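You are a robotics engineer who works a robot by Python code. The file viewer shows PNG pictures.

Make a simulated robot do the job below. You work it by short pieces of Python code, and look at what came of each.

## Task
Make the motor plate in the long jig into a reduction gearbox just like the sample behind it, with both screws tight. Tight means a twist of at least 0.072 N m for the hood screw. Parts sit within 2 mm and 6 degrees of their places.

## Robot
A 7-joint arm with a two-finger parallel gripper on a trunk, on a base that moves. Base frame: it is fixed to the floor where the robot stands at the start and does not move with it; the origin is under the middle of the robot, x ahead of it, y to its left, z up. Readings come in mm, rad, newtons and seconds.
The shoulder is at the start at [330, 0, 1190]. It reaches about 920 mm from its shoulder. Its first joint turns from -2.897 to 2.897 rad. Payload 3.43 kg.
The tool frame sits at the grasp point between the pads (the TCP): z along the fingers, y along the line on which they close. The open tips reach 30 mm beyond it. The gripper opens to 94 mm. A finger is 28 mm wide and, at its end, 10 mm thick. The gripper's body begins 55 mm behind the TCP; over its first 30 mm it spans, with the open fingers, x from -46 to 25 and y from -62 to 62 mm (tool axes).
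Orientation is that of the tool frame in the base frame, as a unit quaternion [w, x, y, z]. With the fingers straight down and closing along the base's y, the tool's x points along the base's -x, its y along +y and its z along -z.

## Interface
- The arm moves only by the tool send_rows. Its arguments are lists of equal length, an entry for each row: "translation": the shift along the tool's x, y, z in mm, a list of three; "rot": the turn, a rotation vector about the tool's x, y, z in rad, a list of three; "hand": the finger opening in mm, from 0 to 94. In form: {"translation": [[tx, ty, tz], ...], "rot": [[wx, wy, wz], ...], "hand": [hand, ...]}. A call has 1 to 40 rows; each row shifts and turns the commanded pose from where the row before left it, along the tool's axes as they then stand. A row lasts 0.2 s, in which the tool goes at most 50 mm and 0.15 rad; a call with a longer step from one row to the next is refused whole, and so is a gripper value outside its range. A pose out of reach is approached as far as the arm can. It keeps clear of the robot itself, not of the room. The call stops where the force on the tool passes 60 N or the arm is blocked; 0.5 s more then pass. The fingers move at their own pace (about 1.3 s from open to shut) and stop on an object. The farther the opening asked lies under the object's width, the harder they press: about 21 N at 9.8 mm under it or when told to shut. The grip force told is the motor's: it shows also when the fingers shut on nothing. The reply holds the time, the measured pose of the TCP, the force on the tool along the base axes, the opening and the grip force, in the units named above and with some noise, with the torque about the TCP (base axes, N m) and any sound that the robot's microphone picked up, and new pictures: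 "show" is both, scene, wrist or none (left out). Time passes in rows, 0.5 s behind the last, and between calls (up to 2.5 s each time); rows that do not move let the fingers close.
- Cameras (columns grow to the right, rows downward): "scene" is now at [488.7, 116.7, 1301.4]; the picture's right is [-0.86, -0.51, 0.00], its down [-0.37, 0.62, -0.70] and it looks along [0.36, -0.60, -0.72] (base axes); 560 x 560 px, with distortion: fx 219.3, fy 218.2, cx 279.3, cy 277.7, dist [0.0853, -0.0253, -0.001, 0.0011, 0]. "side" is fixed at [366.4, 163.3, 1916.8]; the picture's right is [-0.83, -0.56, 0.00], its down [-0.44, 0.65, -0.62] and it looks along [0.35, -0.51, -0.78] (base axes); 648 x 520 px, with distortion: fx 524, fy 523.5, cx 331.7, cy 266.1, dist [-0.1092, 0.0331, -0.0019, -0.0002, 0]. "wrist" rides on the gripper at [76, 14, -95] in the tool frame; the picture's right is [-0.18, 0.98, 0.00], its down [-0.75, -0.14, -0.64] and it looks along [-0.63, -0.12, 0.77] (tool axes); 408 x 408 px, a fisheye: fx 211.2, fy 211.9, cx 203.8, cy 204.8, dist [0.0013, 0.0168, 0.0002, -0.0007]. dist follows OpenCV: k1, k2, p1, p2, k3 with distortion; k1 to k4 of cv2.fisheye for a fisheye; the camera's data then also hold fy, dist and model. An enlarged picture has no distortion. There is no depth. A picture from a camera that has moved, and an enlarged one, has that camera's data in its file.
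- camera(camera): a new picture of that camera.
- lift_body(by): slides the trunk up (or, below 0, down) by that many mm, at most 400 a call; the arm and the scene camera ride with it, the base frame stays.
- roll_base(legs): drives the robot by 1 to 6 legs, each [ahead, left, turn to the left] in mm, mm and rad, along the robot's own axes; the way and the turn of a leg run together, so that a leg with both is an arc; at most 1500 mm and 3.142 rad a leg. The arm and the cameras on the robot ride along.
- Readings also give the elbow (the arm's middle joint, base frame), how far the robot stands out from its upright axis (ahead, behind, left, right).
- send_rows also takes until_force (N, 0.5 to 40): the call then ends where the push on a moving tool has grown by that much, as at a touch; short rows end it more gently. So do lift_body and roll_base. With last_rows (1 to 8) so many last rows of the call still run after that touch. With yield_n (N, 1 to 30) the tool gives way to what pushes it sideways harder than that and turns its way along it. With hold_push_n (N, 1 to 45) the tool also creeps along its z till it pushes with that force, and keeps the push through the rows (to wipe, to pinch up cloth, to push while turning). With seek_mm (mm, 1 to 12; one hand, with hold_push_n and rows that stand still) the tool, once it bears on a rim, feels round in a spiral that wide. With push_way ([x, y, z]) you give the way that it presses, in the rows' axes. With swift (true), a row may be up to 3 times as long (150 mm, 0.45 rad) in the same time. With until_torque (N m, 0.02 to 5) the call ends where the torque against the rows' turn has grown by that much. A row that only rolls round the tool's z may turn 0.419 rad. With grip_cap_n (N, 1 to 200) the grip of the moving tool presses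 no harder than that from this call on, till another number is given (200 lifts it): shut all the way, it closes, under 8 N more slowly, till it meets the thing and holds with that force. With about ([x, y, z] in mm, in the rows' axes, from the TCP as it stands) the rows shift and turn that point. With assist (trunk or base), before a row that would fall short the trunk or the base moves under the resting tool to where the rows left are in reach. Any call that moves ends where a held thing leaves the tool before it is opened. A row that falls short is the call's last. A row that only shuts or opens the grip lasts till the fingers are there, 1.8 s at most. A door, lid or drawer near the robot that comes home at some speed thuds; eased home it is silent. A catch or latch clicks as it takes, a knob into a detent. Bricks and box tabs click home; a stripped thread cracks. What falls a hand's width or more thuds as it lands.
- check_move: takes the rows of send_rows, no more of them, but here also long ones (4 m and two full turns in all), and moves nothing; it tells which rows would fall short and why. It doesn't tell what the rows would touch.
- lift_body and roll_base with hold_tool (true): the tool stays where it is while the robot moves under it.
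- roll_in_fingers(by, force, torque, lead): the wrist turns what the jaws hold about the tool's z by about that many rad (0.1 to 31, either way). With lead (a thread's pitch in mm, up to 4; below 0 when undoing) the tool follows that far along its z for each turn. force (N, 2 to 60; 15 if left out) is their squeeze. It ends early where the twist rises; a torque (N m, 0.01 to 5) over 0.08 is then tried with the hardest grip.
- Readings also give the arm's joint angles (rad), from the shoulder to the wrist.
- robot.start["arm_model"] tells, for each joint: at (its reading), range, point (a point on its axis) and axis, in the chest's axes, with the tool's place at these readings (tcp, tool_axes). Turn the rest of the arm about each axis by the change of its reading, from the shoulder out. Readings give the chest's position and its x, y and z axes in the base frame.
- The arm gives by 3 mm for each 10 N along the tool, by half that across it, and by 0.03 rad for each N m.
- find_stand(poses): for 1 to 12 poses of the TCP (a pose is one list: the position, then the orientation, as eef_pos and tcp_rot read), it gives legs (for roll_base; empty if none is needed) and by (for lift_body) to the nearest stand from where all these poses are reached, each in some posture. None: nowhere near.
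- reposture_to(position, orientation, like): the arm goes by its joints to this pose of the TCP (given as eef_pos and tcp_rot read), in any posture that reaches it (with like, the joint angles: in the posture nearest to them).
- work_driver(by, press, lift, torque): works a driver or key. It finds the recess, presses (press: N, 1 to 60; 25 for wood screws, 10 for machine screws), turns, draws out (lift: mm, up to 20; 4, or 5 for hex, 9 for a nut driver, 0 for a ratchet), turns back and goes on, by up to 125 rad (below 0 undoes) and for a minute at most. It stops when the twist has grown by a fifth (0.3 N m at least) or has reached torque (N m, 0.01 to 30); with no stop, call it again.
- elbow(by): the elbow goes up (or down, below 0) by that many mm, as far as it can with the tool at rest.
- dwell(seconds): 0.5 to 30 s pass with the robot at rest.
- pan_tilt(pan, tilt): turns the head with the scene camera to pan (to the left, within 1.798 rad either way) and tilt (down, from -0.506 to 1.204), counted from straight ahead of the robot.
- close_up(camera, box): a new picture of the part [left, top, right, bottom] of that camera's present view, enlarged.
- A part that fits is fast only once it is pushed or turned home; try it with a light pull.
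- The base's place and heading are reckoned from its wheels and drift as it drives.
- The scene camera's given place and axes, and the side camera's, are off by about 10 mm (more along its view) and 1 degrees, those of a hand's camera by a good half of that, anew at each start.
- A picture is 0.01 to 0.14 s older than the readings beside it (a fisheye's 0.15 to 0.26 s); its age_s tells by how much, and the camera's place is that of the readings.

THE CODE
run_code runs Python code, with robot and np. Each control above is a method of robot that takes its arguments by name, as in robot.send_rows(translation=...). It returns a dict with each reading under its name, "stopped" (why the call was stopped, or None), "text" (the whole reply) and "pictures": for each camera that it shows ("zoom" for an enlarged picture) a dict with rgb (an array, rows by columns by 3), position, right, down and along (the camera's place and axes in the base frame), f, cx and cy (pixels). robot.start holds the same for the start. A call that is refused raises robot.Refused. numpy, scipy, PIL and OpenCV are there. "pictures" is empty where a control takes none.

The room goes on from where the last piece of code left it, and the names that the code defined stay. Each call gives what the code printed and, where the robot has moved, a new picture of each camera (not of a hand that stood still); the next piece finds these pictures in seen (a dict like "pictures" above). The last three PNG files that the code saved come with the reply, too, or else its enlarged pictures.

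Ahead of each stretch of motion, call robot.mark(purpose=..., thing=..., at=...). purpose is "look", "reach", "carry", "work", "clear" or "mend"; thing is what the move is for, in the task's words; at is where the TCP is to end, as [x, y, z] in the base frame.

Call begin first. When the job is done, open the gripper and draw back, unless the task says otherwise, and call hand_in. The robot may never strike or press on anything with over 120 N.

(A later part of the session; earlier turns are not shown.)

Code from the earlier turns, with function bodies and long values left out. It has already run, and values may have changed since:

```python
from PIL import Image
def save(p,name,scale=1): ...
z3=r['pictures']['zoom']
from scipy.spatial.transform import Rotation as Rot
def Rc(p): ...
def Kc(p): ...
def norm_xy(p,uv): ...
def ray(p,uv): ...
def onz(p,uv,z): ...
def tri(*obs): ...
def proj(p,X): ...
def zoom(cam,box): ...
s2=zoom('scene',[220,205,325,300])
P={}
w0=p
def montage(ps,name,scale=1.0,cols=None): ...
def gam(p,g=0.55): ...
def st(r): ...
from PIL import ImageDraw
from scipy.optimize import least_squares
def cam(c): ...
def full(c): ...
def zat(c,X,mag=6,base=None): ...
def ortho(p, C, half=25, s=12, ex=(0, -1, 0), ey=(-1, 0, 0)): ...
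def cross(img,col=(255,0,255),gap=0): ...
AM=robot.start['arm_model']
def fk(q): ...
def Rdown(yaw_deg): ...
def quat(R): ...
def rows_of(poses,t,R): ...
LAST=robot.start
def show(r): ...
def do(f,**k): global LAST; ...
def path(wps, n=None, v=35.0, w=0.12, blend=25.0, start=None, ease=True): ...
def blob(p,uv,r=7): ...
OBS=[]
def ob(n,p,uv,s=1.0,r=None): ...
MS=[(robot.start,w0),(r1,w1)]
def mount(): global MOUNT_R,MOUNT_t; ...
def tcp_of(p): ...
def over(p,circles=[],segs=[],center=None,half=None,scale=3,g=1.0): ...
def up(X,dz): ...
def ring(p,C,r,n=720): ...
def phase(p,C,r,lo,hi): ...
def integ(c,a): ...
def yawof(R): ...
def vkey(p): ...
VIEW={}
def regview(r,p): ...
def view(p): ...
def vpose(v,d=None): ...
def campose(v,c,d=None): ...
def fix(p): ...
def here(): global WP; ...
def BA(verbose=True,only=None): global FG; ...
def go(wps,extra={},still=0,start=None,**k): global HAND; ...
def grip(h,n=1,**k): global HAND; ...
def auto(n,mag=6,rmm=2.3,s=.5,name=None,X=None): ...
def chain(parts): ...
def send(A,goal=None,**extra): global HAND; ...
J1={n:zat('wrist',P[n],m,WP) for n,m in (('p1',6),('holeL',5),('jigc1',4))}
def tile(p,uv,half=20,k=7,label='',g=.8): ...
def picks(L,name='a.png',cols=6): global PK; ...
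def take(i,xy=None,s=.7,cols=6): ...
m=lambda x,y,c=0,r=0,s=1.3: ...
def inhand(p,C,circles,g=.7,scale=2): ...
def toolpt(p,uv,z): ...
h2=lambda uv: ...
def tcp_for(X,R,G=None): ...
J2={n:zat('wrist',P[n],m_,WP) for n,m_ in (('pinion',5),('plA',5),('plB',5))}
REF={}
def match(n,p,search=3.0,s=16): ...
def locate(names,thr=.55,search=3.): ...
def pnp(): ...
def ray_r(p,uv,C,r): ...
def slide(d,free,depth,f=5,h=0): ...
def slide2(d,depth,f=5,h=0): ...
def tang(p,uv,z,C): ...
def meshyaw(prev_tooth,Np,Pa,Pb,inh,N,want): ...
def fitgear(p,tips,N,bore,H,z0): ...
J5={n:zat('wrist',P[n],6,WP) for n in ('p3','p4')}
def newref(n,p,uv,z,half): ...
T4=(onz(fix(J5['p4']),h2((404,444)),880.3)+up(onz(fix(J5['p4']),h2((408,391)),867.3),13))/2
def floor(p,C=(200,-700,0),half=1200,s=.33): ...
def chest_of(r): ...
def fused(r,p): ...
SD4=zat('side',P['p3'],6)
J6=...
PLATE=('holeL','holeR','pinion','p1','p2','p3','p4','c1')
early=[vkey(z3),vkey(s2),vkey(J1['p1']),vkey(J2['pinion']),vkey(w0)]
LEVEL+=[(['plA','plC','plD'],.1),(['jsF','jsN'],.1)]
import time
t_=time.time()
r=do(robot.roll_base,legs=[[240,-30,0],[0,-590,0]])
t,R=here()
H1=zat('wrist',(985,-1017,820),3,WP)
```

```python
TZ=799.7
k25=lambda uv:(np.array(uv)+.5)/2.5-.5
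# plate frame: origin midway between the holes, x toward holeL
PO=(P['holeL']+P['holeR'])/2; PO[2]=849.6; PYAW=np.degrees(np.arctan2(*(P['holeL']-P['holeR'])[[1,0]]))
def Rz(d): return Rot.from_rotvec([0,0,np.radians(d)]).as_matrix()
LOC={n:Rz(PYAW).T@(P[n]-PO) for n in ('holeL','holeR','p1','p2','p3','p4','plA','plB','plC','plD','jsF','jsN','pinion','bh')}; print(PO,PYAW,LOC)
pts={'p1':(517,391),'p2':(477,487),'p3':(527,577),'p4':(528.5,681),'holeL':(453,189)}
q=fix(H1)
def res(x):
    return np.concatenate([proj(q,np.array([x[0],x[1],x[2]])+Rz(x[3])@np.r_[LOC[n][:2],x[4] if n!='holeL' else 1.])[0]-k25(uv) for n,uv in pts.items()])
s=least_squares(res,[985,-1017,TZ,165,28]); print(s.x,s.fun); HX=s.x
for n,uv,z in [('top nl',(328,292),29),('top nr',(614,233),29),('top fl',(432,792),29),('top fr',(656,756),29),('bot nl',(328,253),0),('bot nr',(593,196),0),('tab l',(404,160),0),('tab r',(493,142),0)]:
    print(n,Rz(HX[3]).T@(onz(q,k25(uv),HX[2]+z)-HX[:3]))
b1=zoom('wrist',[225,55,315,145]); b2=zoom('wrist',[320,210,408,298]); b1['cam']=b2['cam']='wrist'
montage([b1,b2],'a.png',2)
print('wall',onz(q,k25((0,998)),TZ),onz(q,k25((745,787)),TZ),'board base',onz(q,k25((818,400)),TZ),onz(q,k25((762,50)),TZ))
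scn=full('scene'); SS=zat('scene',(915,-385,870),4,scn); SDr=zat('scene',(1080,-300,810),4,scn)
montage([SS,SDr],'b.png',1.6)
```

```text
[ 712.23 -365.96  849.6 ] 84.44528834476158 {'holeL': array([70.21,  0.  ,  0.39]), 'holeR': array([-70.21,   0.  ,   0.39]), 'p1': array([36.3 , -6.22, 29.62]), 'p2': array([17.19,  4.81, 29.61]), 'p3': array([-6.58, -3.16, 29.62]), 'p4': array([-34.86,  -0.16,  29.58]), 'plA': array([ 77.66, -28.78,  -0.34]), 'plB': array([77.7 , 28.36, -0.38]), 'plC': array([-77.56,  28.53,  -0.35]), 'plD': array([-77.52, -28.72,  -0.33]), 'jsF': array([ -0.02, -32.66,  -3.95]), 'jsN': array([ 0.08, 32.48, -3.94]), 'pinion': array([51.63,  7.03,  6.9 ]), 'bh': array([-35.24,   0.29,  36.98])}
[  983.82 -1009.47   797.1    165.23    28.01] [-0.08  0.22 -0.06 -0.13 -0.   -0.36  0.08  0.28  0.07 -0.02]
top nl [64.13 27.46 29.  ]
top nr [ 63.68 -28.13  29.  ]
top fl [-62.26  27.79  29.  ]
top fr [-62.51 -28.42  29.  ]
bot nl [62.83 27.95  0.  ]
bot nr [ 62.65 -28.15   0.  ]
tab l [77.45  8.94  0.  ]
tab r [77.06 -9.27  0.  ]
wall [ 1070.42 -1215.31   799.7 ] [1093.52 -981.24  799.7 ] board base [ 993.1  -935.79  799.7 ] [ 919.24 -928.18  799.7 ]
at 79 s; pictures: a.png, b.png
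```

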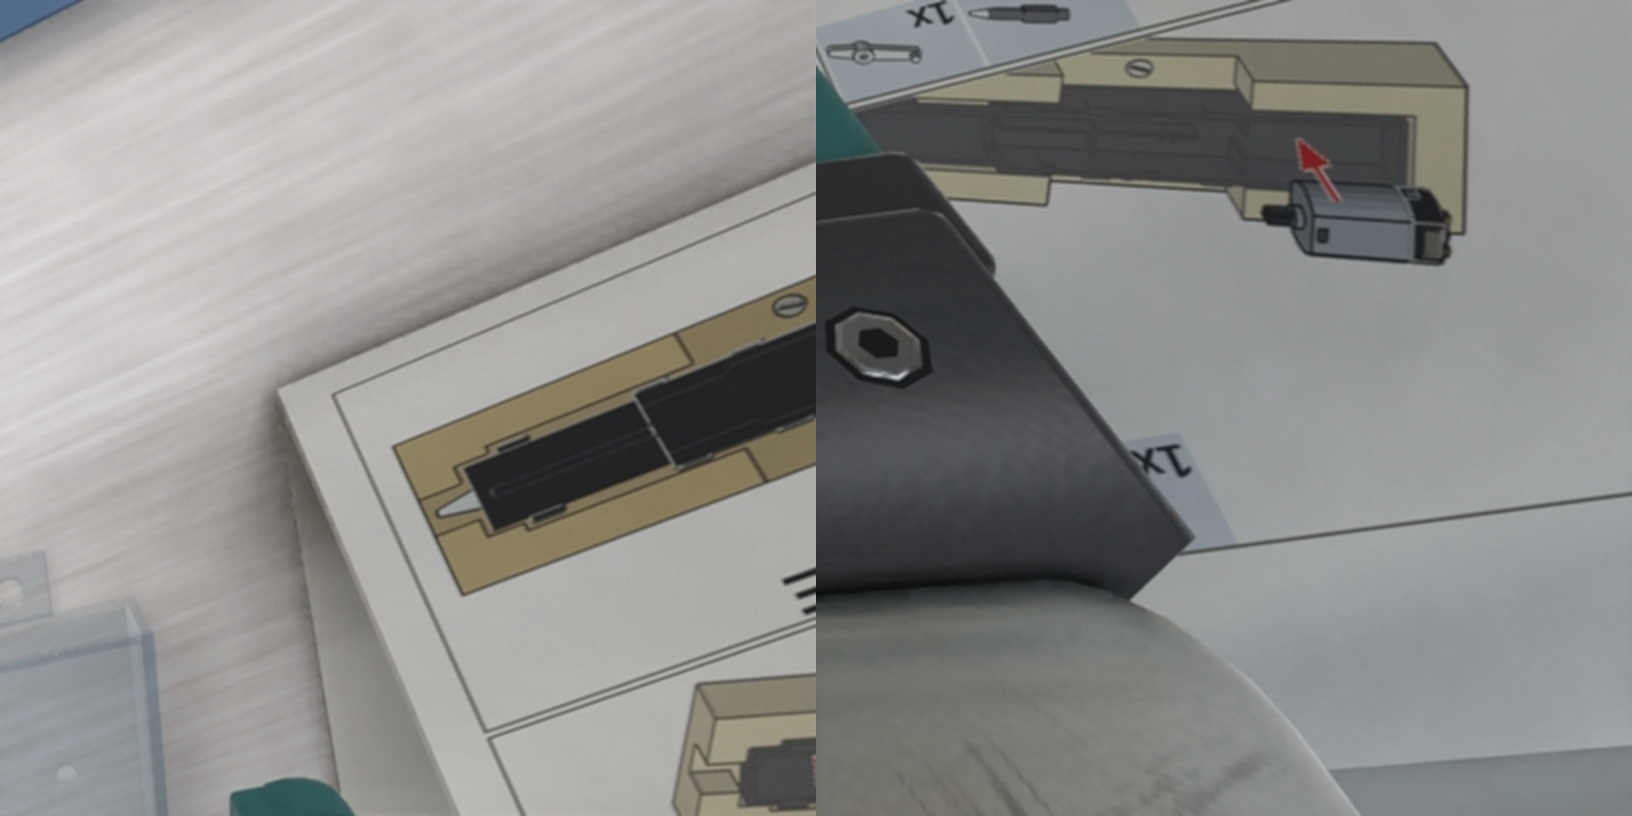

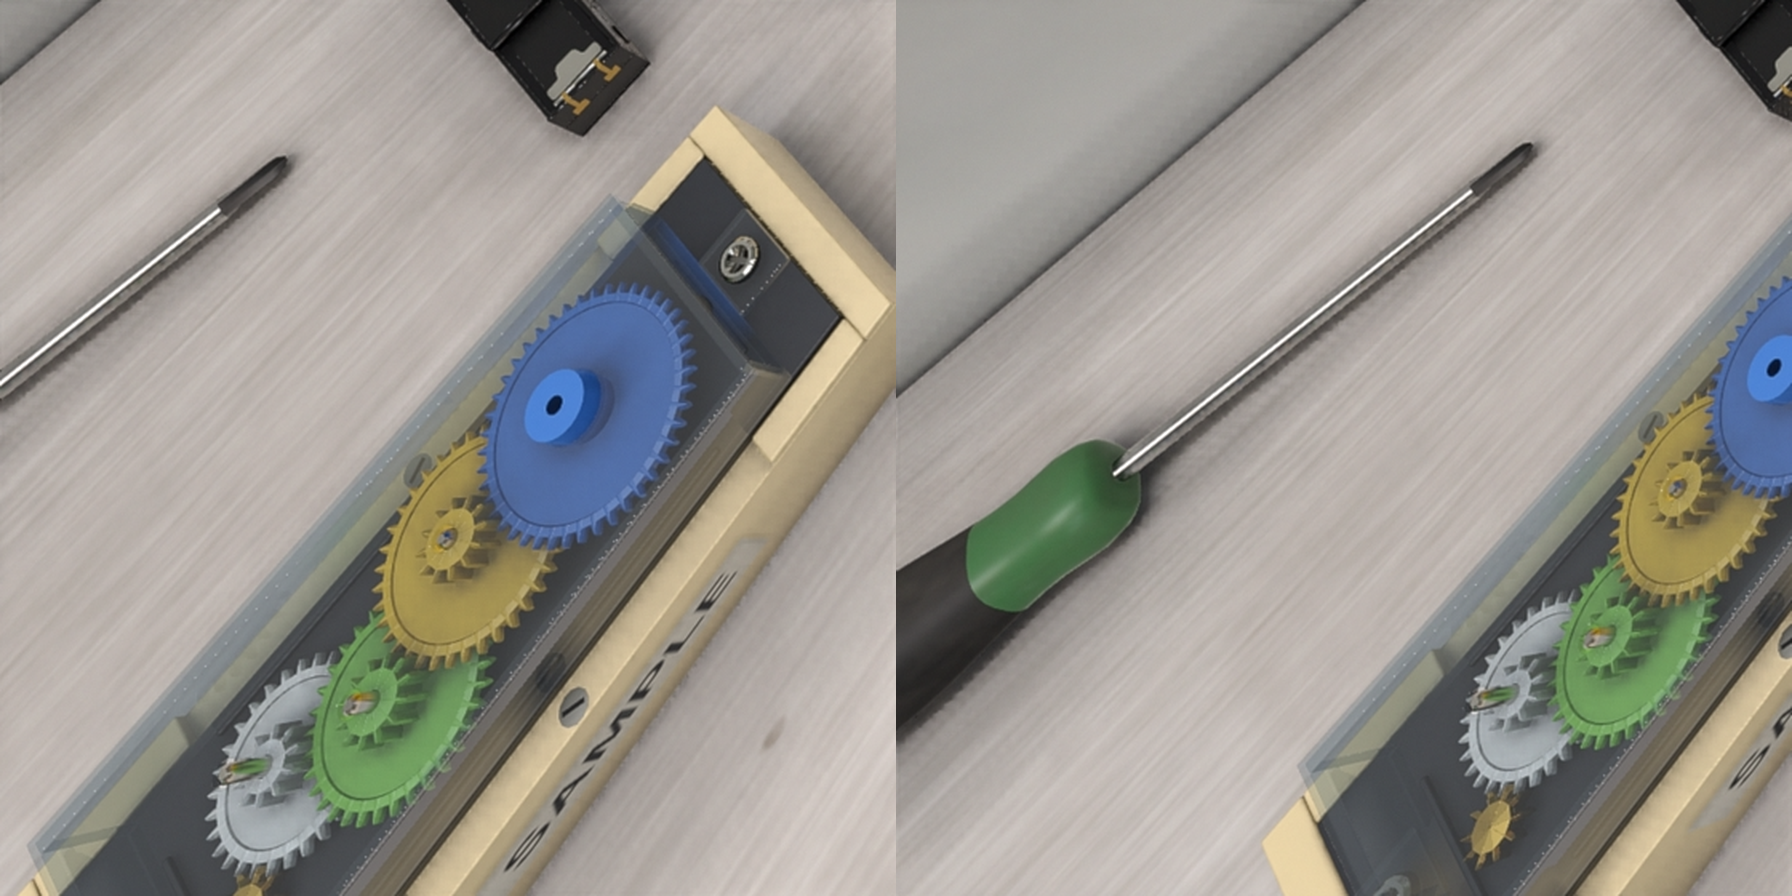

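```python
def ik(t,R,q0,C,CR,steps=12):
    q=np.array(q0,float); t0_,R0_,_=fk(q); tg=CR.T@(np.array(t)-C); Rg=CR.T@R; lo,hi=np.array(AM['range']).T
    for u in list(np.linspace(0,1,steps+1)[1:])+[1,1,1]:
        tt=t0_+(tg-t0_)*u; RR=Rot.from_rotvec(Rot.from_matrix(Rg@R0_.T).as_rotvec()*u).as_matrix()@R0_
        for it in range(2):
            a,B,_=fk(q); e=np.r_[(tt-a)/300,Rot.from_matrix(RR@B.T).as_rotvec()]; J=np.zeros((6,7))
            for j in range(7):
                d=q.copy(); d[j]+=1e-4; a2,B2,_=fk(d); J[:,j]=np.r_[(a2-a)/300,Rot.from_matrix(B2@B.T).as_rotvec()]/1e-4
            q=np.clip(q+J.T@np.linalg.solve(J@J.T+1e-4*np.eye(6),e),lo,hi)
    return q,np.linalg.norm(e)
def links(q,C,CR):
    t,R,p=fk(q); q2=np.array(q,float); q2[4]+=np.pi; E=(p[5]+fk(q2)[2][5])/2
    return {k:CR@v+C for k,v in dict(sh=p[1],el=p[3],f0=p[4],fe=E,wr=p[5],tcp=t).items()}
C_,CR_=chest_of(LAST); Lk=links(LAST['joint angles'],C_,CR_); print(Lk)
def spheres(p,L,scale=1.5):
    q=fix(p); im=Image.fromarray(p['rgb']).resize((int(p['rgb'].shape[1]*scale),int(p['rgb'].shape[0]*scale))); d=ImageDraw.Draw(im)
    for X,r in L:
        n=X-q['position']; n/=np.linalg.norm(n); e1=np.cross(n,[0,0,1]); e1/=np.linalg.norm(e1); e2=np.cross(n,e1); a=np.linspace(0,2*np.pi,60)[:,None]
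        d.line([tuple(u) for u in proj(q,X+r*(np.cos(a)*e1+np.sin(a)*e2))*scale],fill=(255,0,255))
    return np.array(im)
SP=[(Lk['el'],65),(Lk['f0'],55),(Lk['fe'],50),((Lk['fe']+Lk['f0'])/2,50),(Lk['wr'],50)]
montage([spheres(zat('side',Lk['fe']+[-30,100,-50],3),[(X+[0,-8,0],r) for X,r in SP]),spheres(zat('scene',Lk['fe']+[0,150,-30],2.5),SP)],'a.png')
BC=onz(fix(b1),h2((277,390)),TZ); print('board corner',BC)
ey=np.array([0.097,0.995,0]); ex=np.array([0.995,-0.097,0]); eu=ex*150+[0,0,266]; LB=np.linalg.norm(eu); eu/=LB
def dboard(X):
    d=X-BC; c=BC+ey*np.clip(d@ey,0,425)+eu*np.clip(d@eu,0,LB); return np.linalg.norm(X-c)
def Rlean(yaw,lean): return Rdown(yaw)@Rot.from_rotvec([0,-np.radians(lean),0]).as_matrix()
HC=np.array([982.4,-1009.2,TZ])
for lean in (0,15,20,25,30):
    R=Rlean(165.2,lean); t=HC+[0,0,20]-R[:,2]*19
    q,e=ik(t,R,LAST['joint angles'],C_,CR_); L=links(q,C_,CR_)
    print(lean,t,R[:,2],'q',q,'fore',round(min(dboard(L['f0']+(L['fe']-L['f0'])*u) for u in np.linspace(0,1,9))),'elbow',round(dboard(L['el'])),L['el'],'body',round(min(dboard(t+R@[x,62,z]) for x in np.linspace(-46,25,8) for z in np.linspace(-55,-130,8))))
```

```text
{'sh': array([ 564.  , -611.58, 1189.24]), 'el': array([ 927.33, -688.45, 1154.56]), 'f0': array([ 963.58, -792.94, 1170.88]), 'fe': array([  961.66, -1012.05,  1215.76]), 'wr': array([  896.98, -1011.57,  1215.32]), 'tcp': array([  898.35, -1011.57,  1010.32])}
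board corner [ 904.49 -926.    799.7 ]
0 [  982.4 -1009.2   838.7] [ 0.  0. -1.] q [ 0.11  1.25  1.5   1.15 -1.25 -1.51 -1.01] fore 14 elbow 150 [ 911.05 -688.14 1076.03] body 10
15 [  977.65 -1007.94   838.05] [ 0.25 -0.07 -0.97] q [ 0.05  1.28  1.58  1.4  -1.03 -1.42 -1.23] fore 57 elbow 149 [ 916.64 -666.43 1080.8 ] body 7
20 [  976.12 -1007.54   837.55] [ 0.33 -0.09 -0.94] q [ 0.04  1.28  1.61  1.47 -0.95 -1.41 -1.3 ] fore 71 elbow 150 [ 917.85 -662.51 1082.84] body 6
25 [  974.64 -1007.15   836.92] [ 0.41 -0.11 -0.91] q [ 0.03  1.29  1.64  1.54 -0.87 -1.4  -1.38] fore 84 elbow 150 [ 918.75 -660.22 1084.79] body 5
30 [  973.22 -1006.77   836.15] [ 0.48 -0.13 -0.87] q [ 0.03  1.3   1.67  1.59 -0.77 -1.4  -1.46] fore 97 elbow 150 [ 919.34 -659.53 1086.48] body 5
at 79 s; pictures: a.png
```

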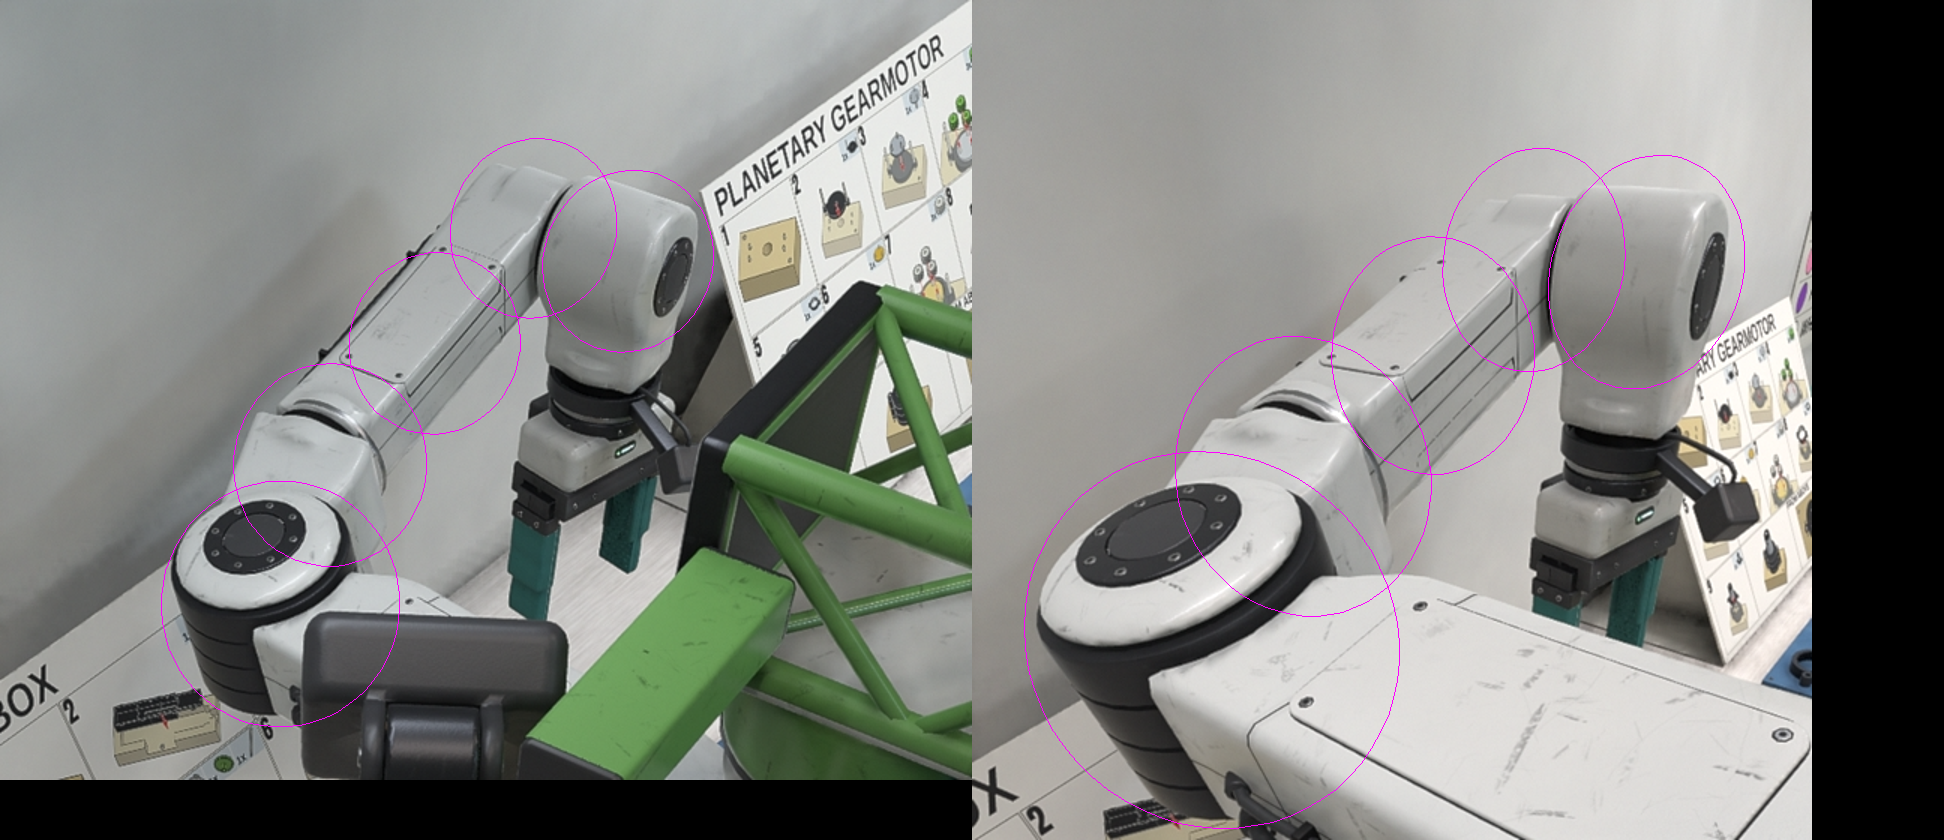

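```python
Rg=Rlean(165.2,20); tg=HC+[0,0,20]-Rg[:,2]*19; pre=tg+[-12,1,42]
t,R=here(); a=path([(pre,Rg,72)],start=(t,R),v=22); c=(t,R); cl=[]
for T_,W_ in zip(a['translation'],a['rot']):
    c=integ(c,dict(translation=[T_],rot=[W_])); cl.append(round(min(dboard(c[0]+c[1]@[x,57,z]) for x in np.linspace(-46,25,8) for z in np.linspace(-55,-85,4))))
print(cl, round(min(dboard(tg+Rg@[x,57,z]) for x in np.linspace(-46,25,8) for z in np.linspace(-55,-85,4))))
assert min(cl)>9
r=go([(pre,Rg,72)],v=22,still=1)
t,R=here()
H2=zat('wrist',HC+[-18,5,25],2.6,WP)
def hood_over(p,X,scale=2,g=.9):
    Rh=Rz(X[3]); O=np.array(X[:3]); f=lambda x,y,z:O+Rh@[x,y,z]
    return over(p,[(f(*LOC[n][:2],28.5),1.8 if n!='p4' else 6.8) for n in ('p1','p2','p3','p4')]+[(f(70.2,0,1.5),2.6)],[[f(62.7*a,28*b,z) for a,b in ((1,1),(1,-1),(-1,-1),(-1,1),(1,1))] for z in (0,29.5)],scale=scale,g=g)
montage([hood_over(H2,[*HC,165.2]),over(H2,scale=2)],'a.png')
```

```text
[86, 79, 68, 56, 45, 34, 27, 22, 20, 18] 11
t 81.7 pos [  964.2 -1004.8   881. ] yaw 165.0 z [ 330.  -87. -940.] F [0.6, 1.0, -1.1] T [-0.02, -0.01, 0.01] open 72.2 grip 0.1 stopped None
    joints allow a turn about the tool's z of [4.538, -3.665]
   fused [  963.89 -1004.98   880.62] yaw 165.05 z [ 331.  -88. -940.]  err to goal [-0.22  1.56  1.07]
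at 82 s; pictures: scene, wrist, side, a.png
```

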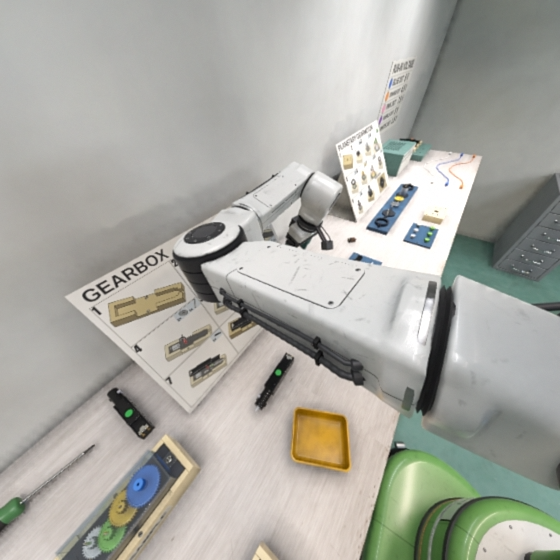

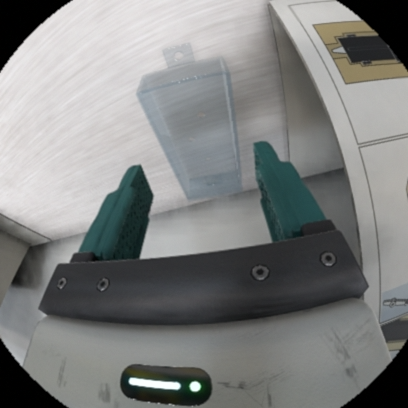

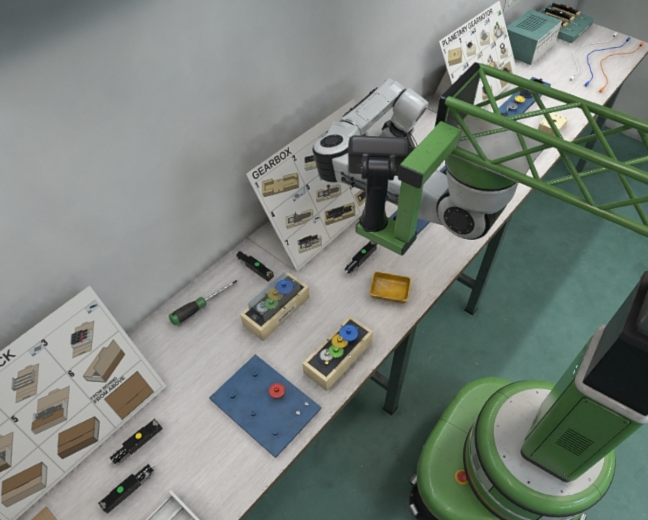

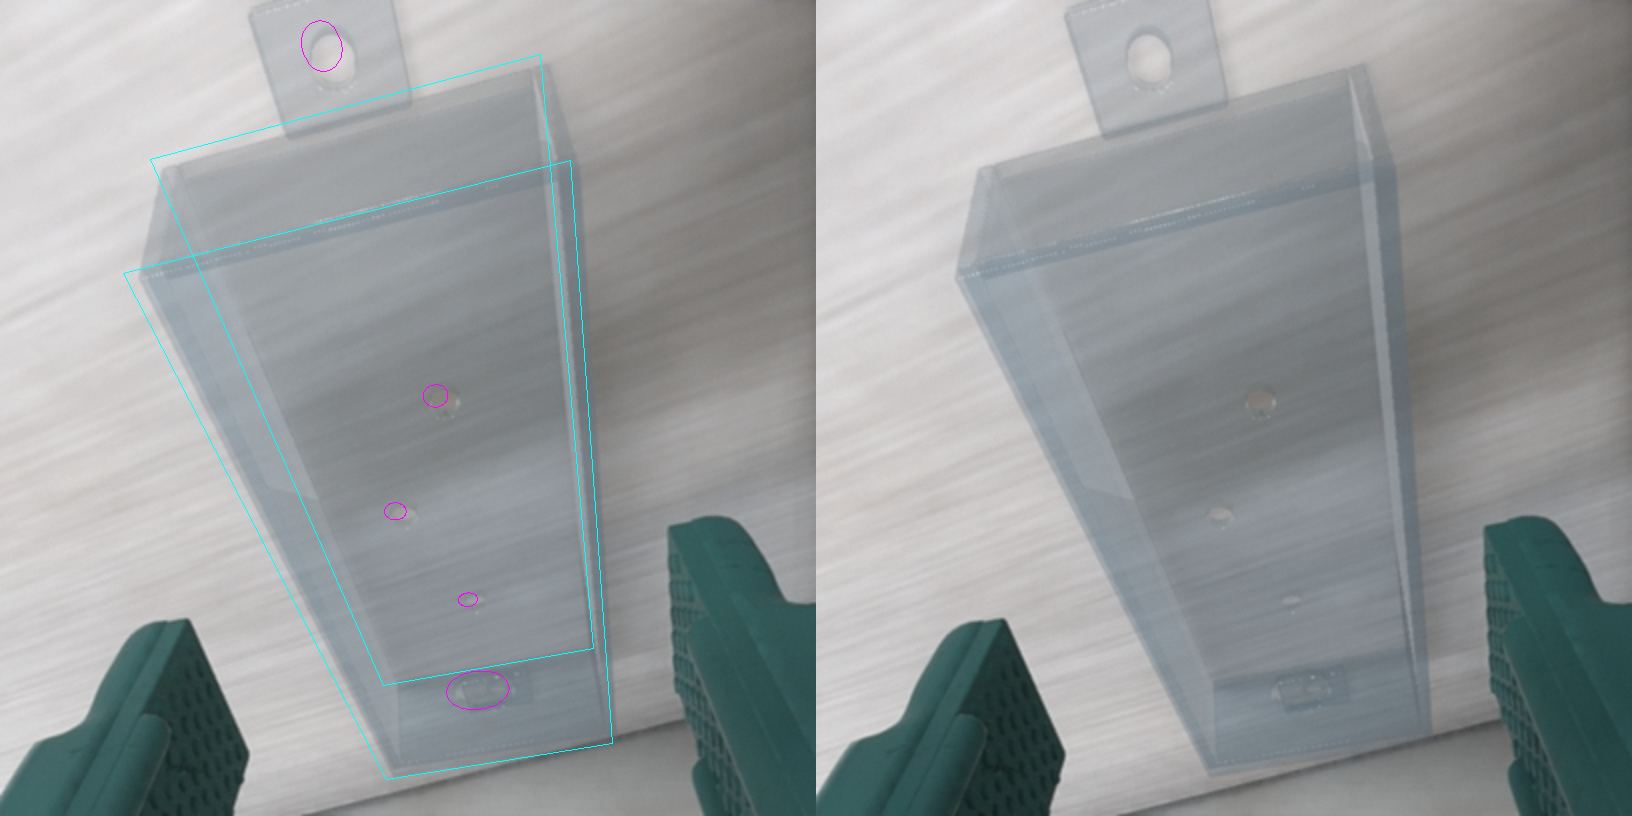

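```python
HD=dict(L=62.6,W=27.6,H=29.5)
def hpt(n,D=None):
    D=D or HD
    if n in ('p1','p2','p3','p4'): return np.r_[LOC[n][:2],D['H']-.8]
    if n=='holeL': return np.array([70.2,0,1.])
    if n=='holeR': return np.array([-70.2,0,1.])
    return np.array([D['L']*(1 if n[1]=='n' else -1),D['W']*(1 if n[2]=='l' else -1),D['H'] if n[0]=='t' else 0])
o1={**pts,'tnl':(328,292),'tnr':(614,233),'tfl':(432,792),'tfr':(656,756),'bnl':(328,253),'bnr':(593,196)}
o2={'holeL':(333,60),'p1':(444,402),'p2':(404,515),'p3':(475,601),'p4':(485,692),'tnl':(139,277),'tnr':(580,166),'tfl':(395,777),'tfr':(617,742),'bnl':(163,168),'bnr':(549,63)}
def res(x):
    D=dict(L=x[4],W=x[5],H=x[6]); out=[]
    for p,o,f,sh in ((fix(H1),o1,k25,x[7:10]),(fix(H2),o2,h2,0)):
        out+=[proj(p,x[:3]+sh+Rz(x[3])@hpt(n,D))[0]-f(uv) for n,uv in o.items()]
    return np.r_[np.concatenate(out),x[7:10]/.7,(x[2]-TZ)/.7]
s=least_squares(res,[*HC,165,62.6,28,29.5,0,0,0]); print(s.x,np.std(s.fun)); HD=dict(L=s.x[4],W=s.x[5],H=s.x[6]); HC2=s.x[:3]; HY=s.x[3]
Rg=Rlean(HY,20); tg=HC2+[0,0,20]-Rg[:,2]*19
assert np.linalg.norm(HC2-HC)<4
r=go([(tg,Rg,72)],n=7,extra=dict(until_force=4))
t,R=here(); H3=zat('wrist',HC2+[-30,8,25],1.8,WP); save(hood_over(H3,[*HC2,HY]),'a.png')
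```

```text
[  984.41 -1008.52   799.68   165.3     63.1     27.91    28.23    -1.1
    -0.63    -1.  ] 0.628811217166598
t 84.0 pos [  977.5 -1008.6   835.7] yaw 165.4 z [ 329.  -86. -941.] F [-0.1, -0.1, -0.6] T [0.05, 0.0, -0.01] open 72.2 grip 0.0 stopped None
    joints allow a turn about the tool's z of [4.363, -2.618]
   fused [  978.22 -1008.44   836.96] yaw 165.48 z [ 331.  -86. -940.]  err to goal [ 0.09 -1.57 -0.57]
at 84 s; pictures: scene, wrist, side, a.png
```

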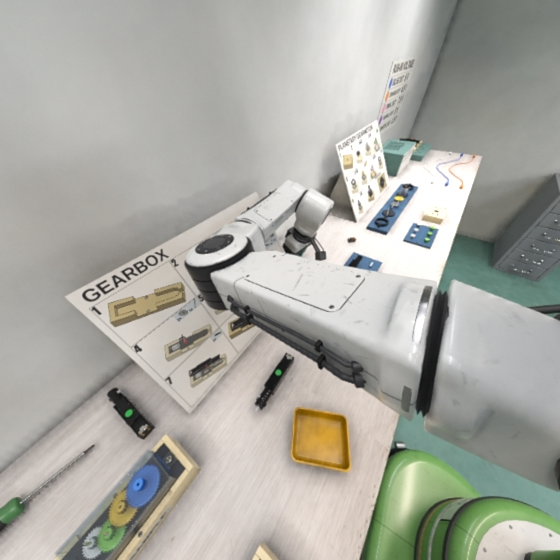

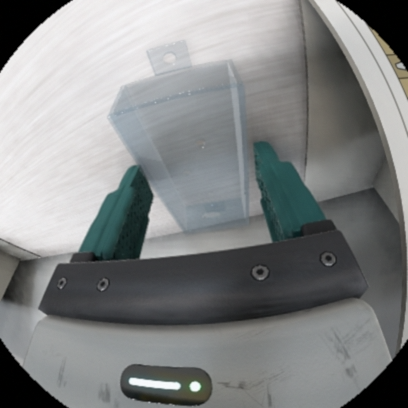

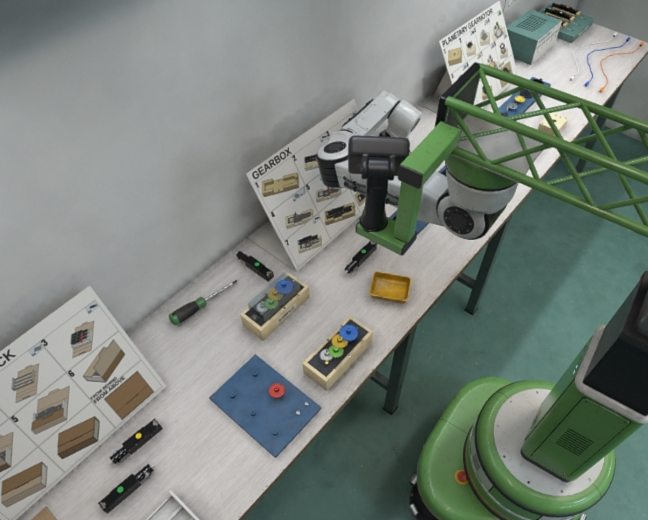

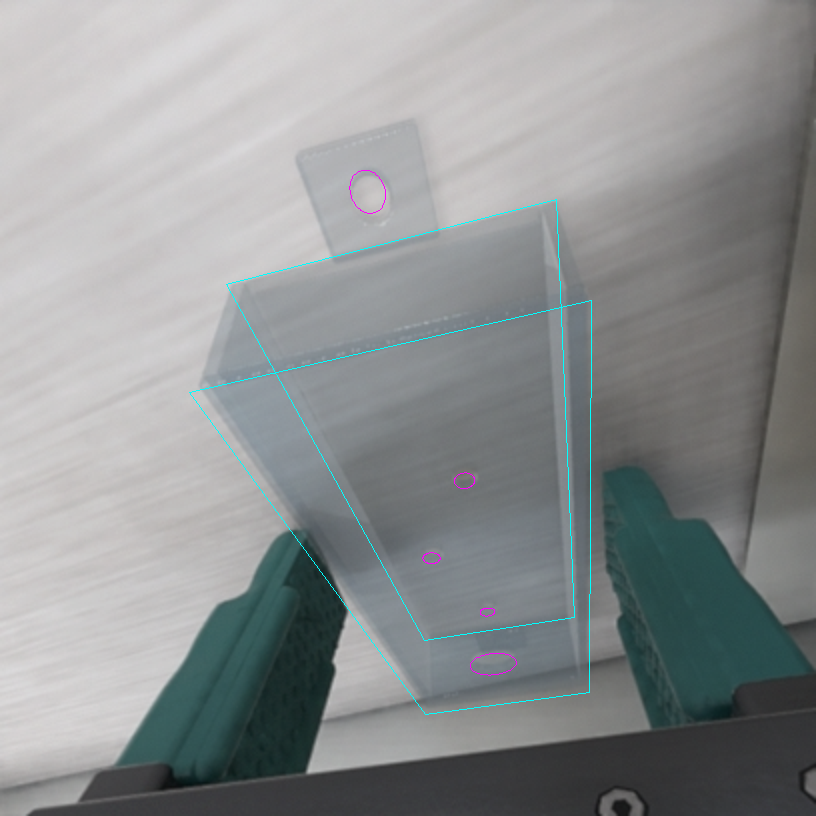

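```python
r=grip(44)
t,R=here(); HG=(t,R)
H4=zat('wrist',HC2+[-30,8,25],1.8,WP)
assert 50<r['opening']<58
robot.mark(purpose='carry',thing='hood',at=[713,-359,888])
Rp=Rlean(PYAW,20)
A=chain([([(t+[-1,0,4],R,44)],dict(n=1,ease=False)),([(t+[-14,-3,45],R,44),(t+[-95,0,115],R,44),((747,-970,975),Rp,44)],dict(v=26,blend=30,w=.13))])
print(len(A['hand'])); r=send(A)
t,R=here(); H5=zat('wrist',t+R@HG[1].T@(HC2+[-30,8,25]-HG[0]),1.8,WP)
montage([hood_over(H4,[*HC2,HY]),over(H5,scale=2)],'a.png')
```

```text
t 85.0 pos [  977.6 -1008.7   836.9] yaw 165.4 z [ 331.  -84. -940.] F [0.6, 0.2, 3.4] T [0.14, 0.02, -0.02] open 56.2 grip 21.2 stopped None
    mean force [-0.36, -0.06, 1.27]
    joints allow a turn about the tool's z of [4.363, -2.618]
21
t 89.7 pos [ 747.5 -969.6  974.7] yaw 84.3 z [ -32. -343. -939.] F [0.5, 0.5, 0.4] T [0.01, 0.0, -0.02] open 56.1 grip 21.1 stopped None
    joints allow a turn about the tool's z of [3.491, -2.793]
   fused [ 747.77 -969.6   974.9 ] yaw 84.35 z [ -33. -343. -939.]
at 90 s; pictures: scene, wrist, side, a.png
```

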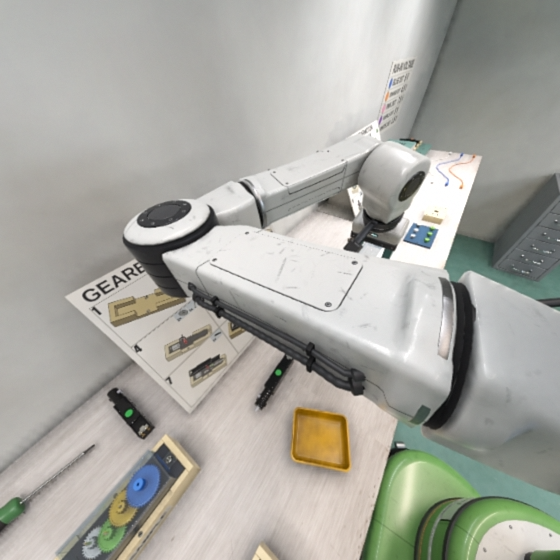

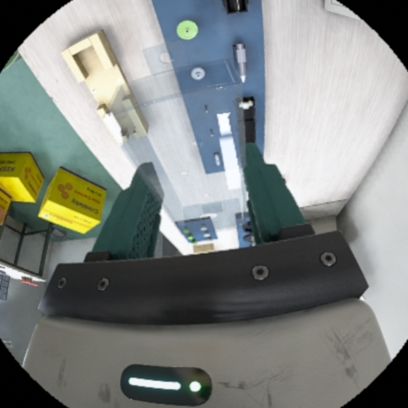

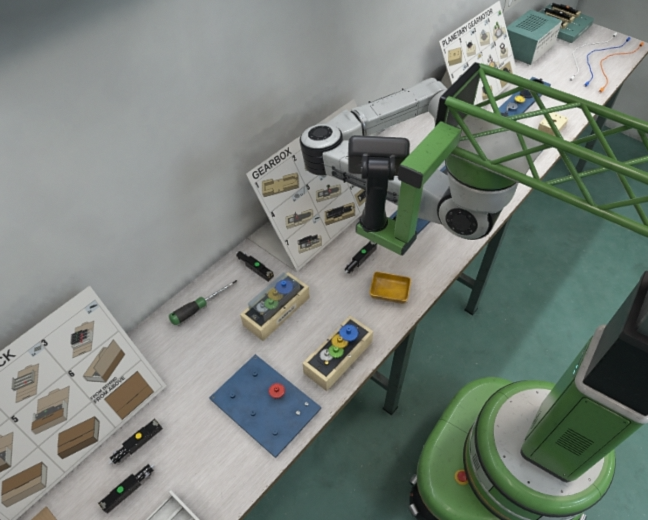

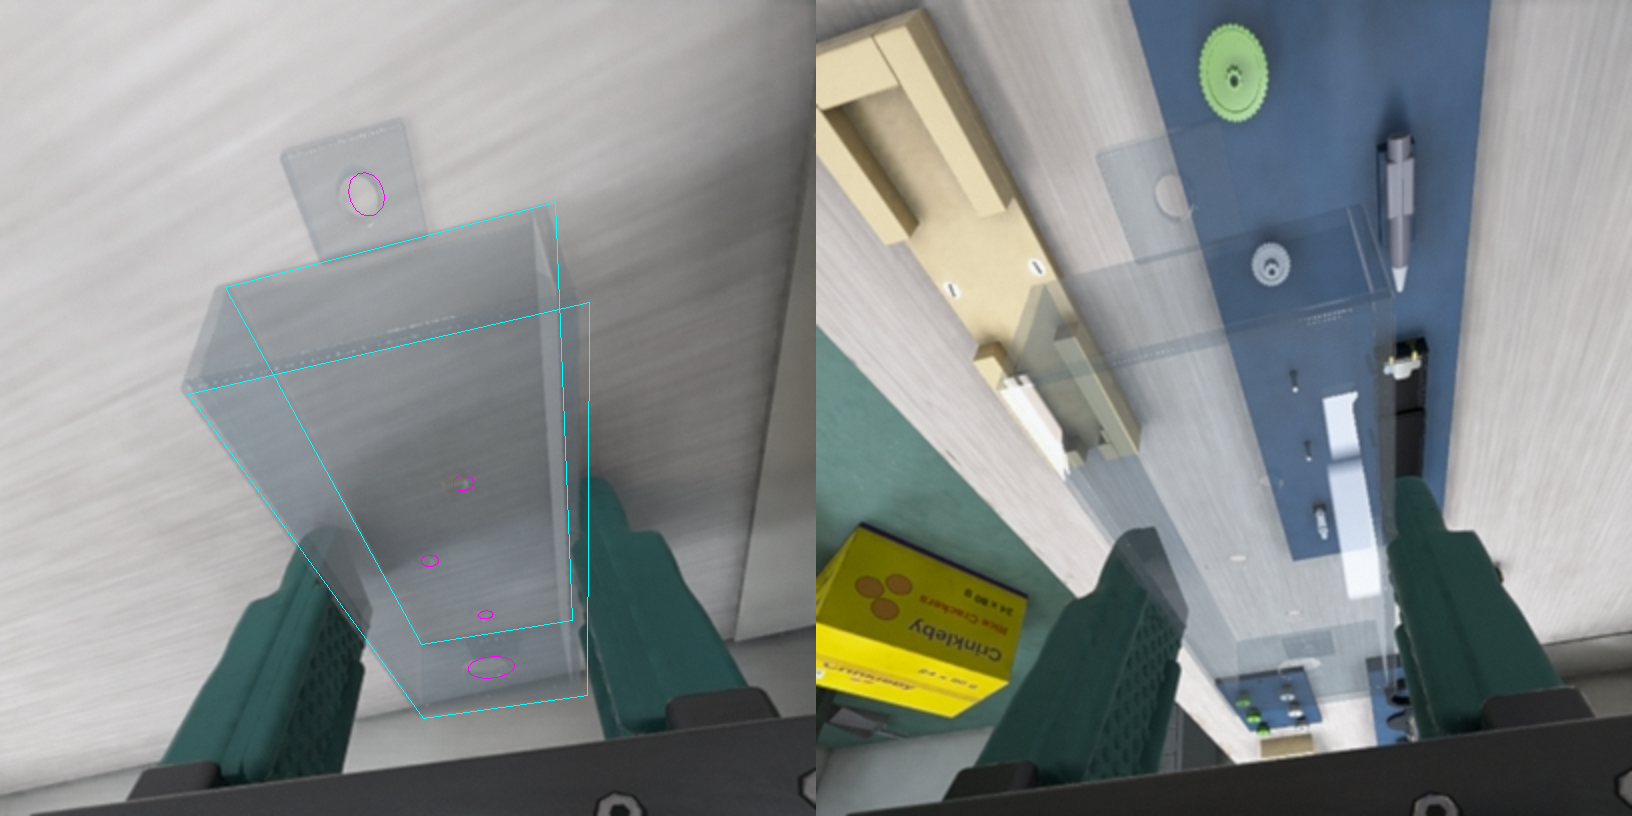

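```python
print(LAST['elbow'])
r=do(robot.roll_base,legs=[[-35,612,0]])
print(r['text'])
t,R=here(); print(t)
K1={n:zat('wrist',P[n],4,WP) for n in ('plA','plB','jsF','jsN','holeL','bh')}
montage([over(K1[n],[(P[n],1)],scale=1) for n in K1],'a.png',1.3,3)
```

```text
[936.1, -625.1, 1144.8]
t 93.5 pos [ 712.  -366.4  974.1] yaw 84.4 z [ -35. -343. -939.] F [0.3, -0.7, -0.8] T [0.0, -0.04, -0.05] open 56.1 grip 20.8 stopped None
time: 93.5
eef_pos: [712.0, -366.4, 974.1]
tcp_rot: [0.117, 0.729, 0.661, -0.13]
wrist_force: [0.3, -0.7, -0.8]
ft_torque: [0.0, -0.04, -0.05]
opening: 56.1
finger_force: 20.8
joint angles: [-0.068, 1.449, 1.529, 2.143, -1.353, -1.349, -0.408]
elbow: [896.4, -23.1, 1143.1]
trunk travel left (down, up): [-384.0, 226.0]
robot x, y, heading: [195.2, -6.8, 0.002]
stands out: [773.0, 450.0, 307.0, 385.0]
chest position: [528.4, -7.8, 1187.8]
chest axes: [[1.0, 0.0012, -0.0002], [-0.0012, 1.0, 0.0001], [0.0002, -0.0001, 1.0]]
head pan, tilt: [-1.035, 0.799]
[ 711.59 -366.38  974.45]
at 93 s; pictures: scene, wrist, side, a.png
```

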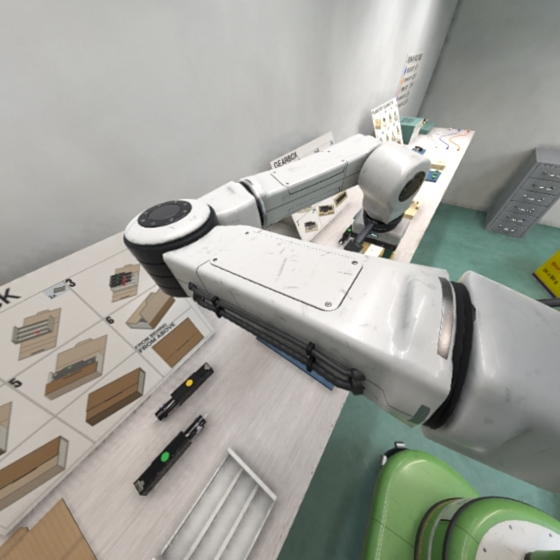

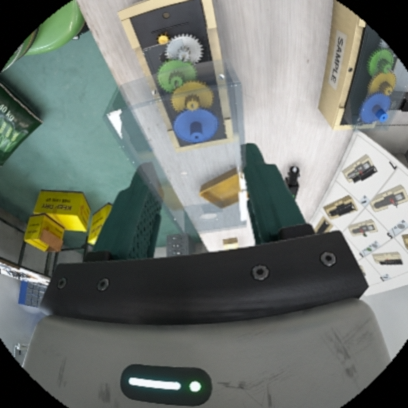

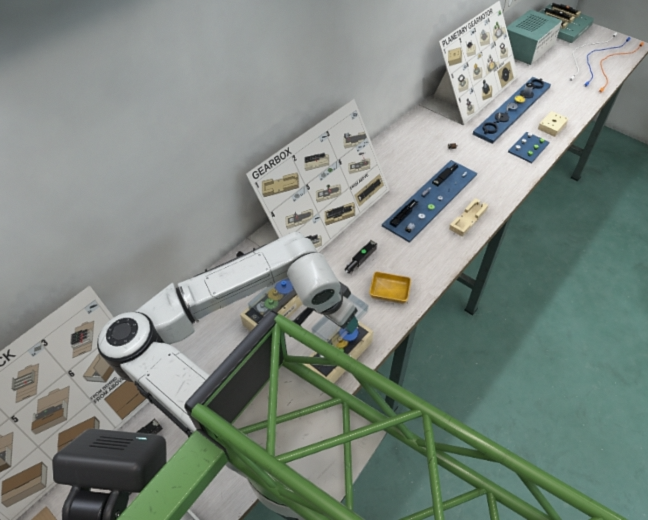

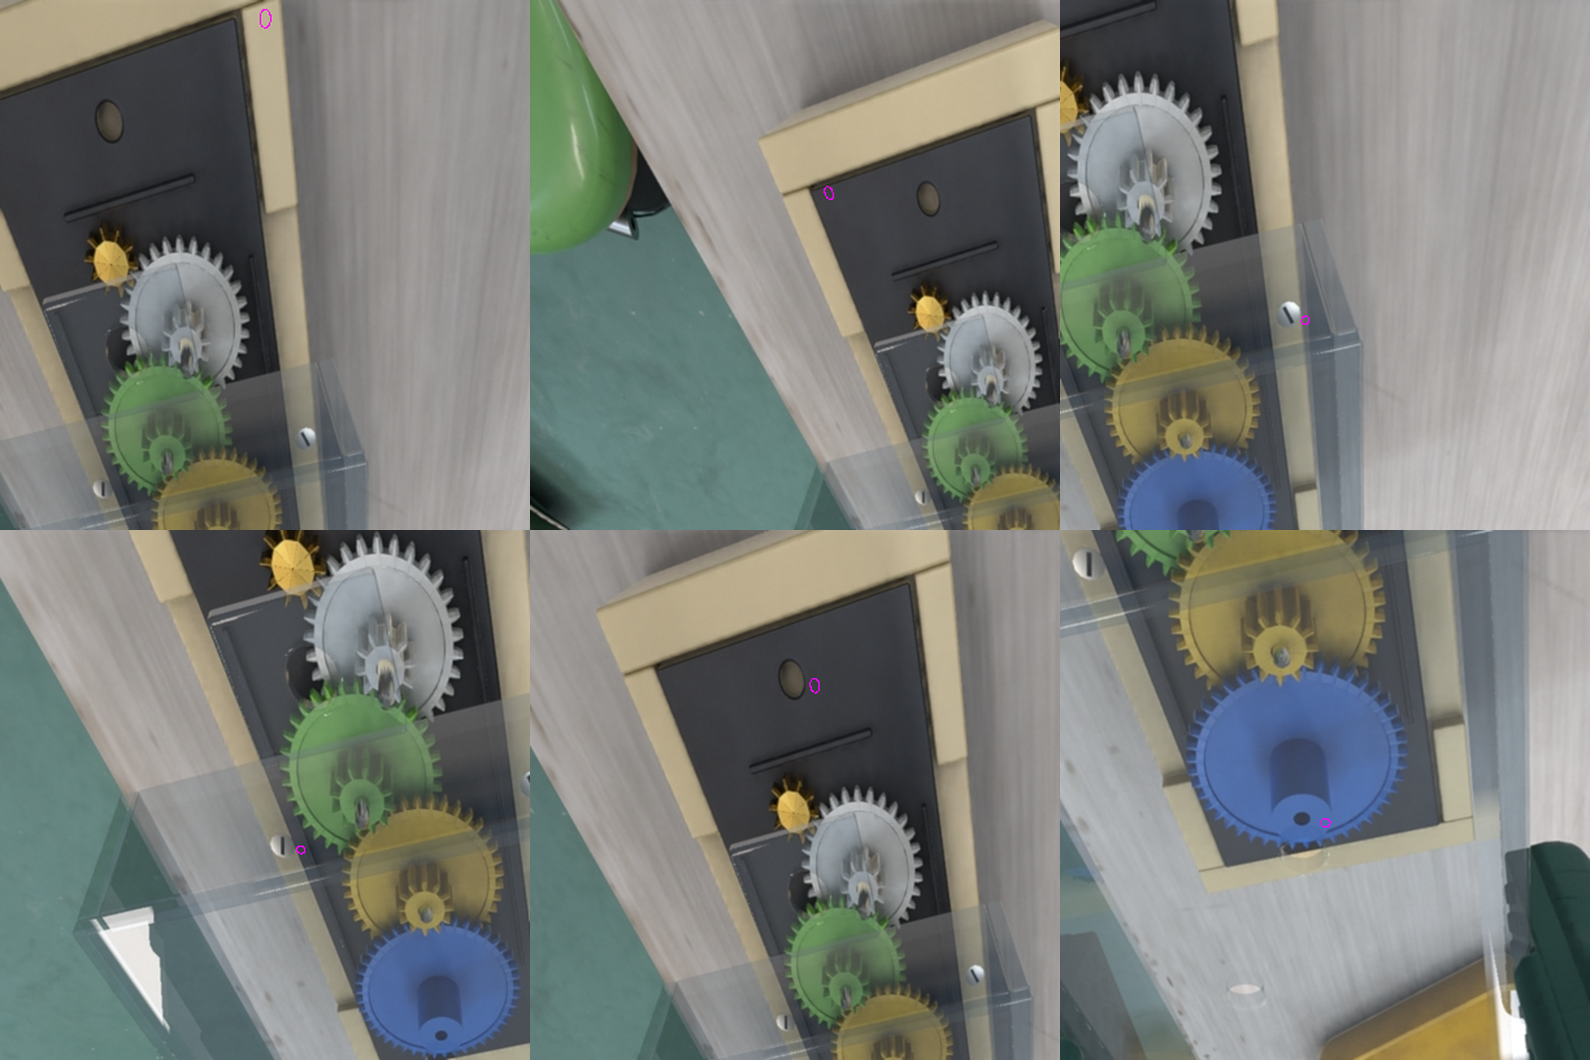

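```python
v=view(WP); v['d']=np.array([3.7,-1.7,0,0,0,0]); v['s']=(6,6,.6,.0015,.0015,.01)
for n in ('jsF','jsN'): 
    o=[o for o in OBS if o[0]==n and vkey(o[1])==vkey(J5['p3'])][0]; REF[n]=(o[1],4)
t,R=locate(['plA','plB','jsF','jsN'])
ODO=v['d'].copy(); print(t)
# hood pose in tool frame, first guess from the grasp
HR=HG[1].T@Rz(HY); HT=HG[1].T@(HC2-HG[0]); HT[1]=0; print(HT)
HD['H']=27.5
hw=lambda n:t+R@(HT+HR@hpt(n))
names=['holeL','p1','p2','p3','p4','tnl','tnr','bnl','bnr','tfl','tfr']
L=[]
for n in names:
    p=zat('wrist',hw(n),2.0 if n in('holeL','p4') else 3.5,WP); L.append(('h_'+n,p,proj(fix(p),hw(n))[0]))
tg_,Rg_=vpose(view(H4))
L+=[('bh',K1['bh'],None)]+[('h_'+n,H4,proj(fix(H4),tg_+Rg_@(HT+HR@hpt(n)))[0]) for n in names]+[('holeL',K1['holeL'],None)]
picks(L)
```

```text
plA score 0.61 [-0.47 -0.26  0.  ]
    plB score 0.95 [-0.37  0.69  0.  ]
    jsF score 0.79 [-0.33  1.06  0.  ]
    jsN score 0.75 [-0.49  0.49  0.  ]
    pose corr [ 4.28 -1.92  0.48] [-0.37 -0.33  3.71] res [-0.2 -5.6  1.9  2.  -0.9  4.7 -0.1 -0.7]
[ 715.88 -368.3   974.93]
[ 7.14  0.   37.59]
at 93 s; pictures: a.png
```

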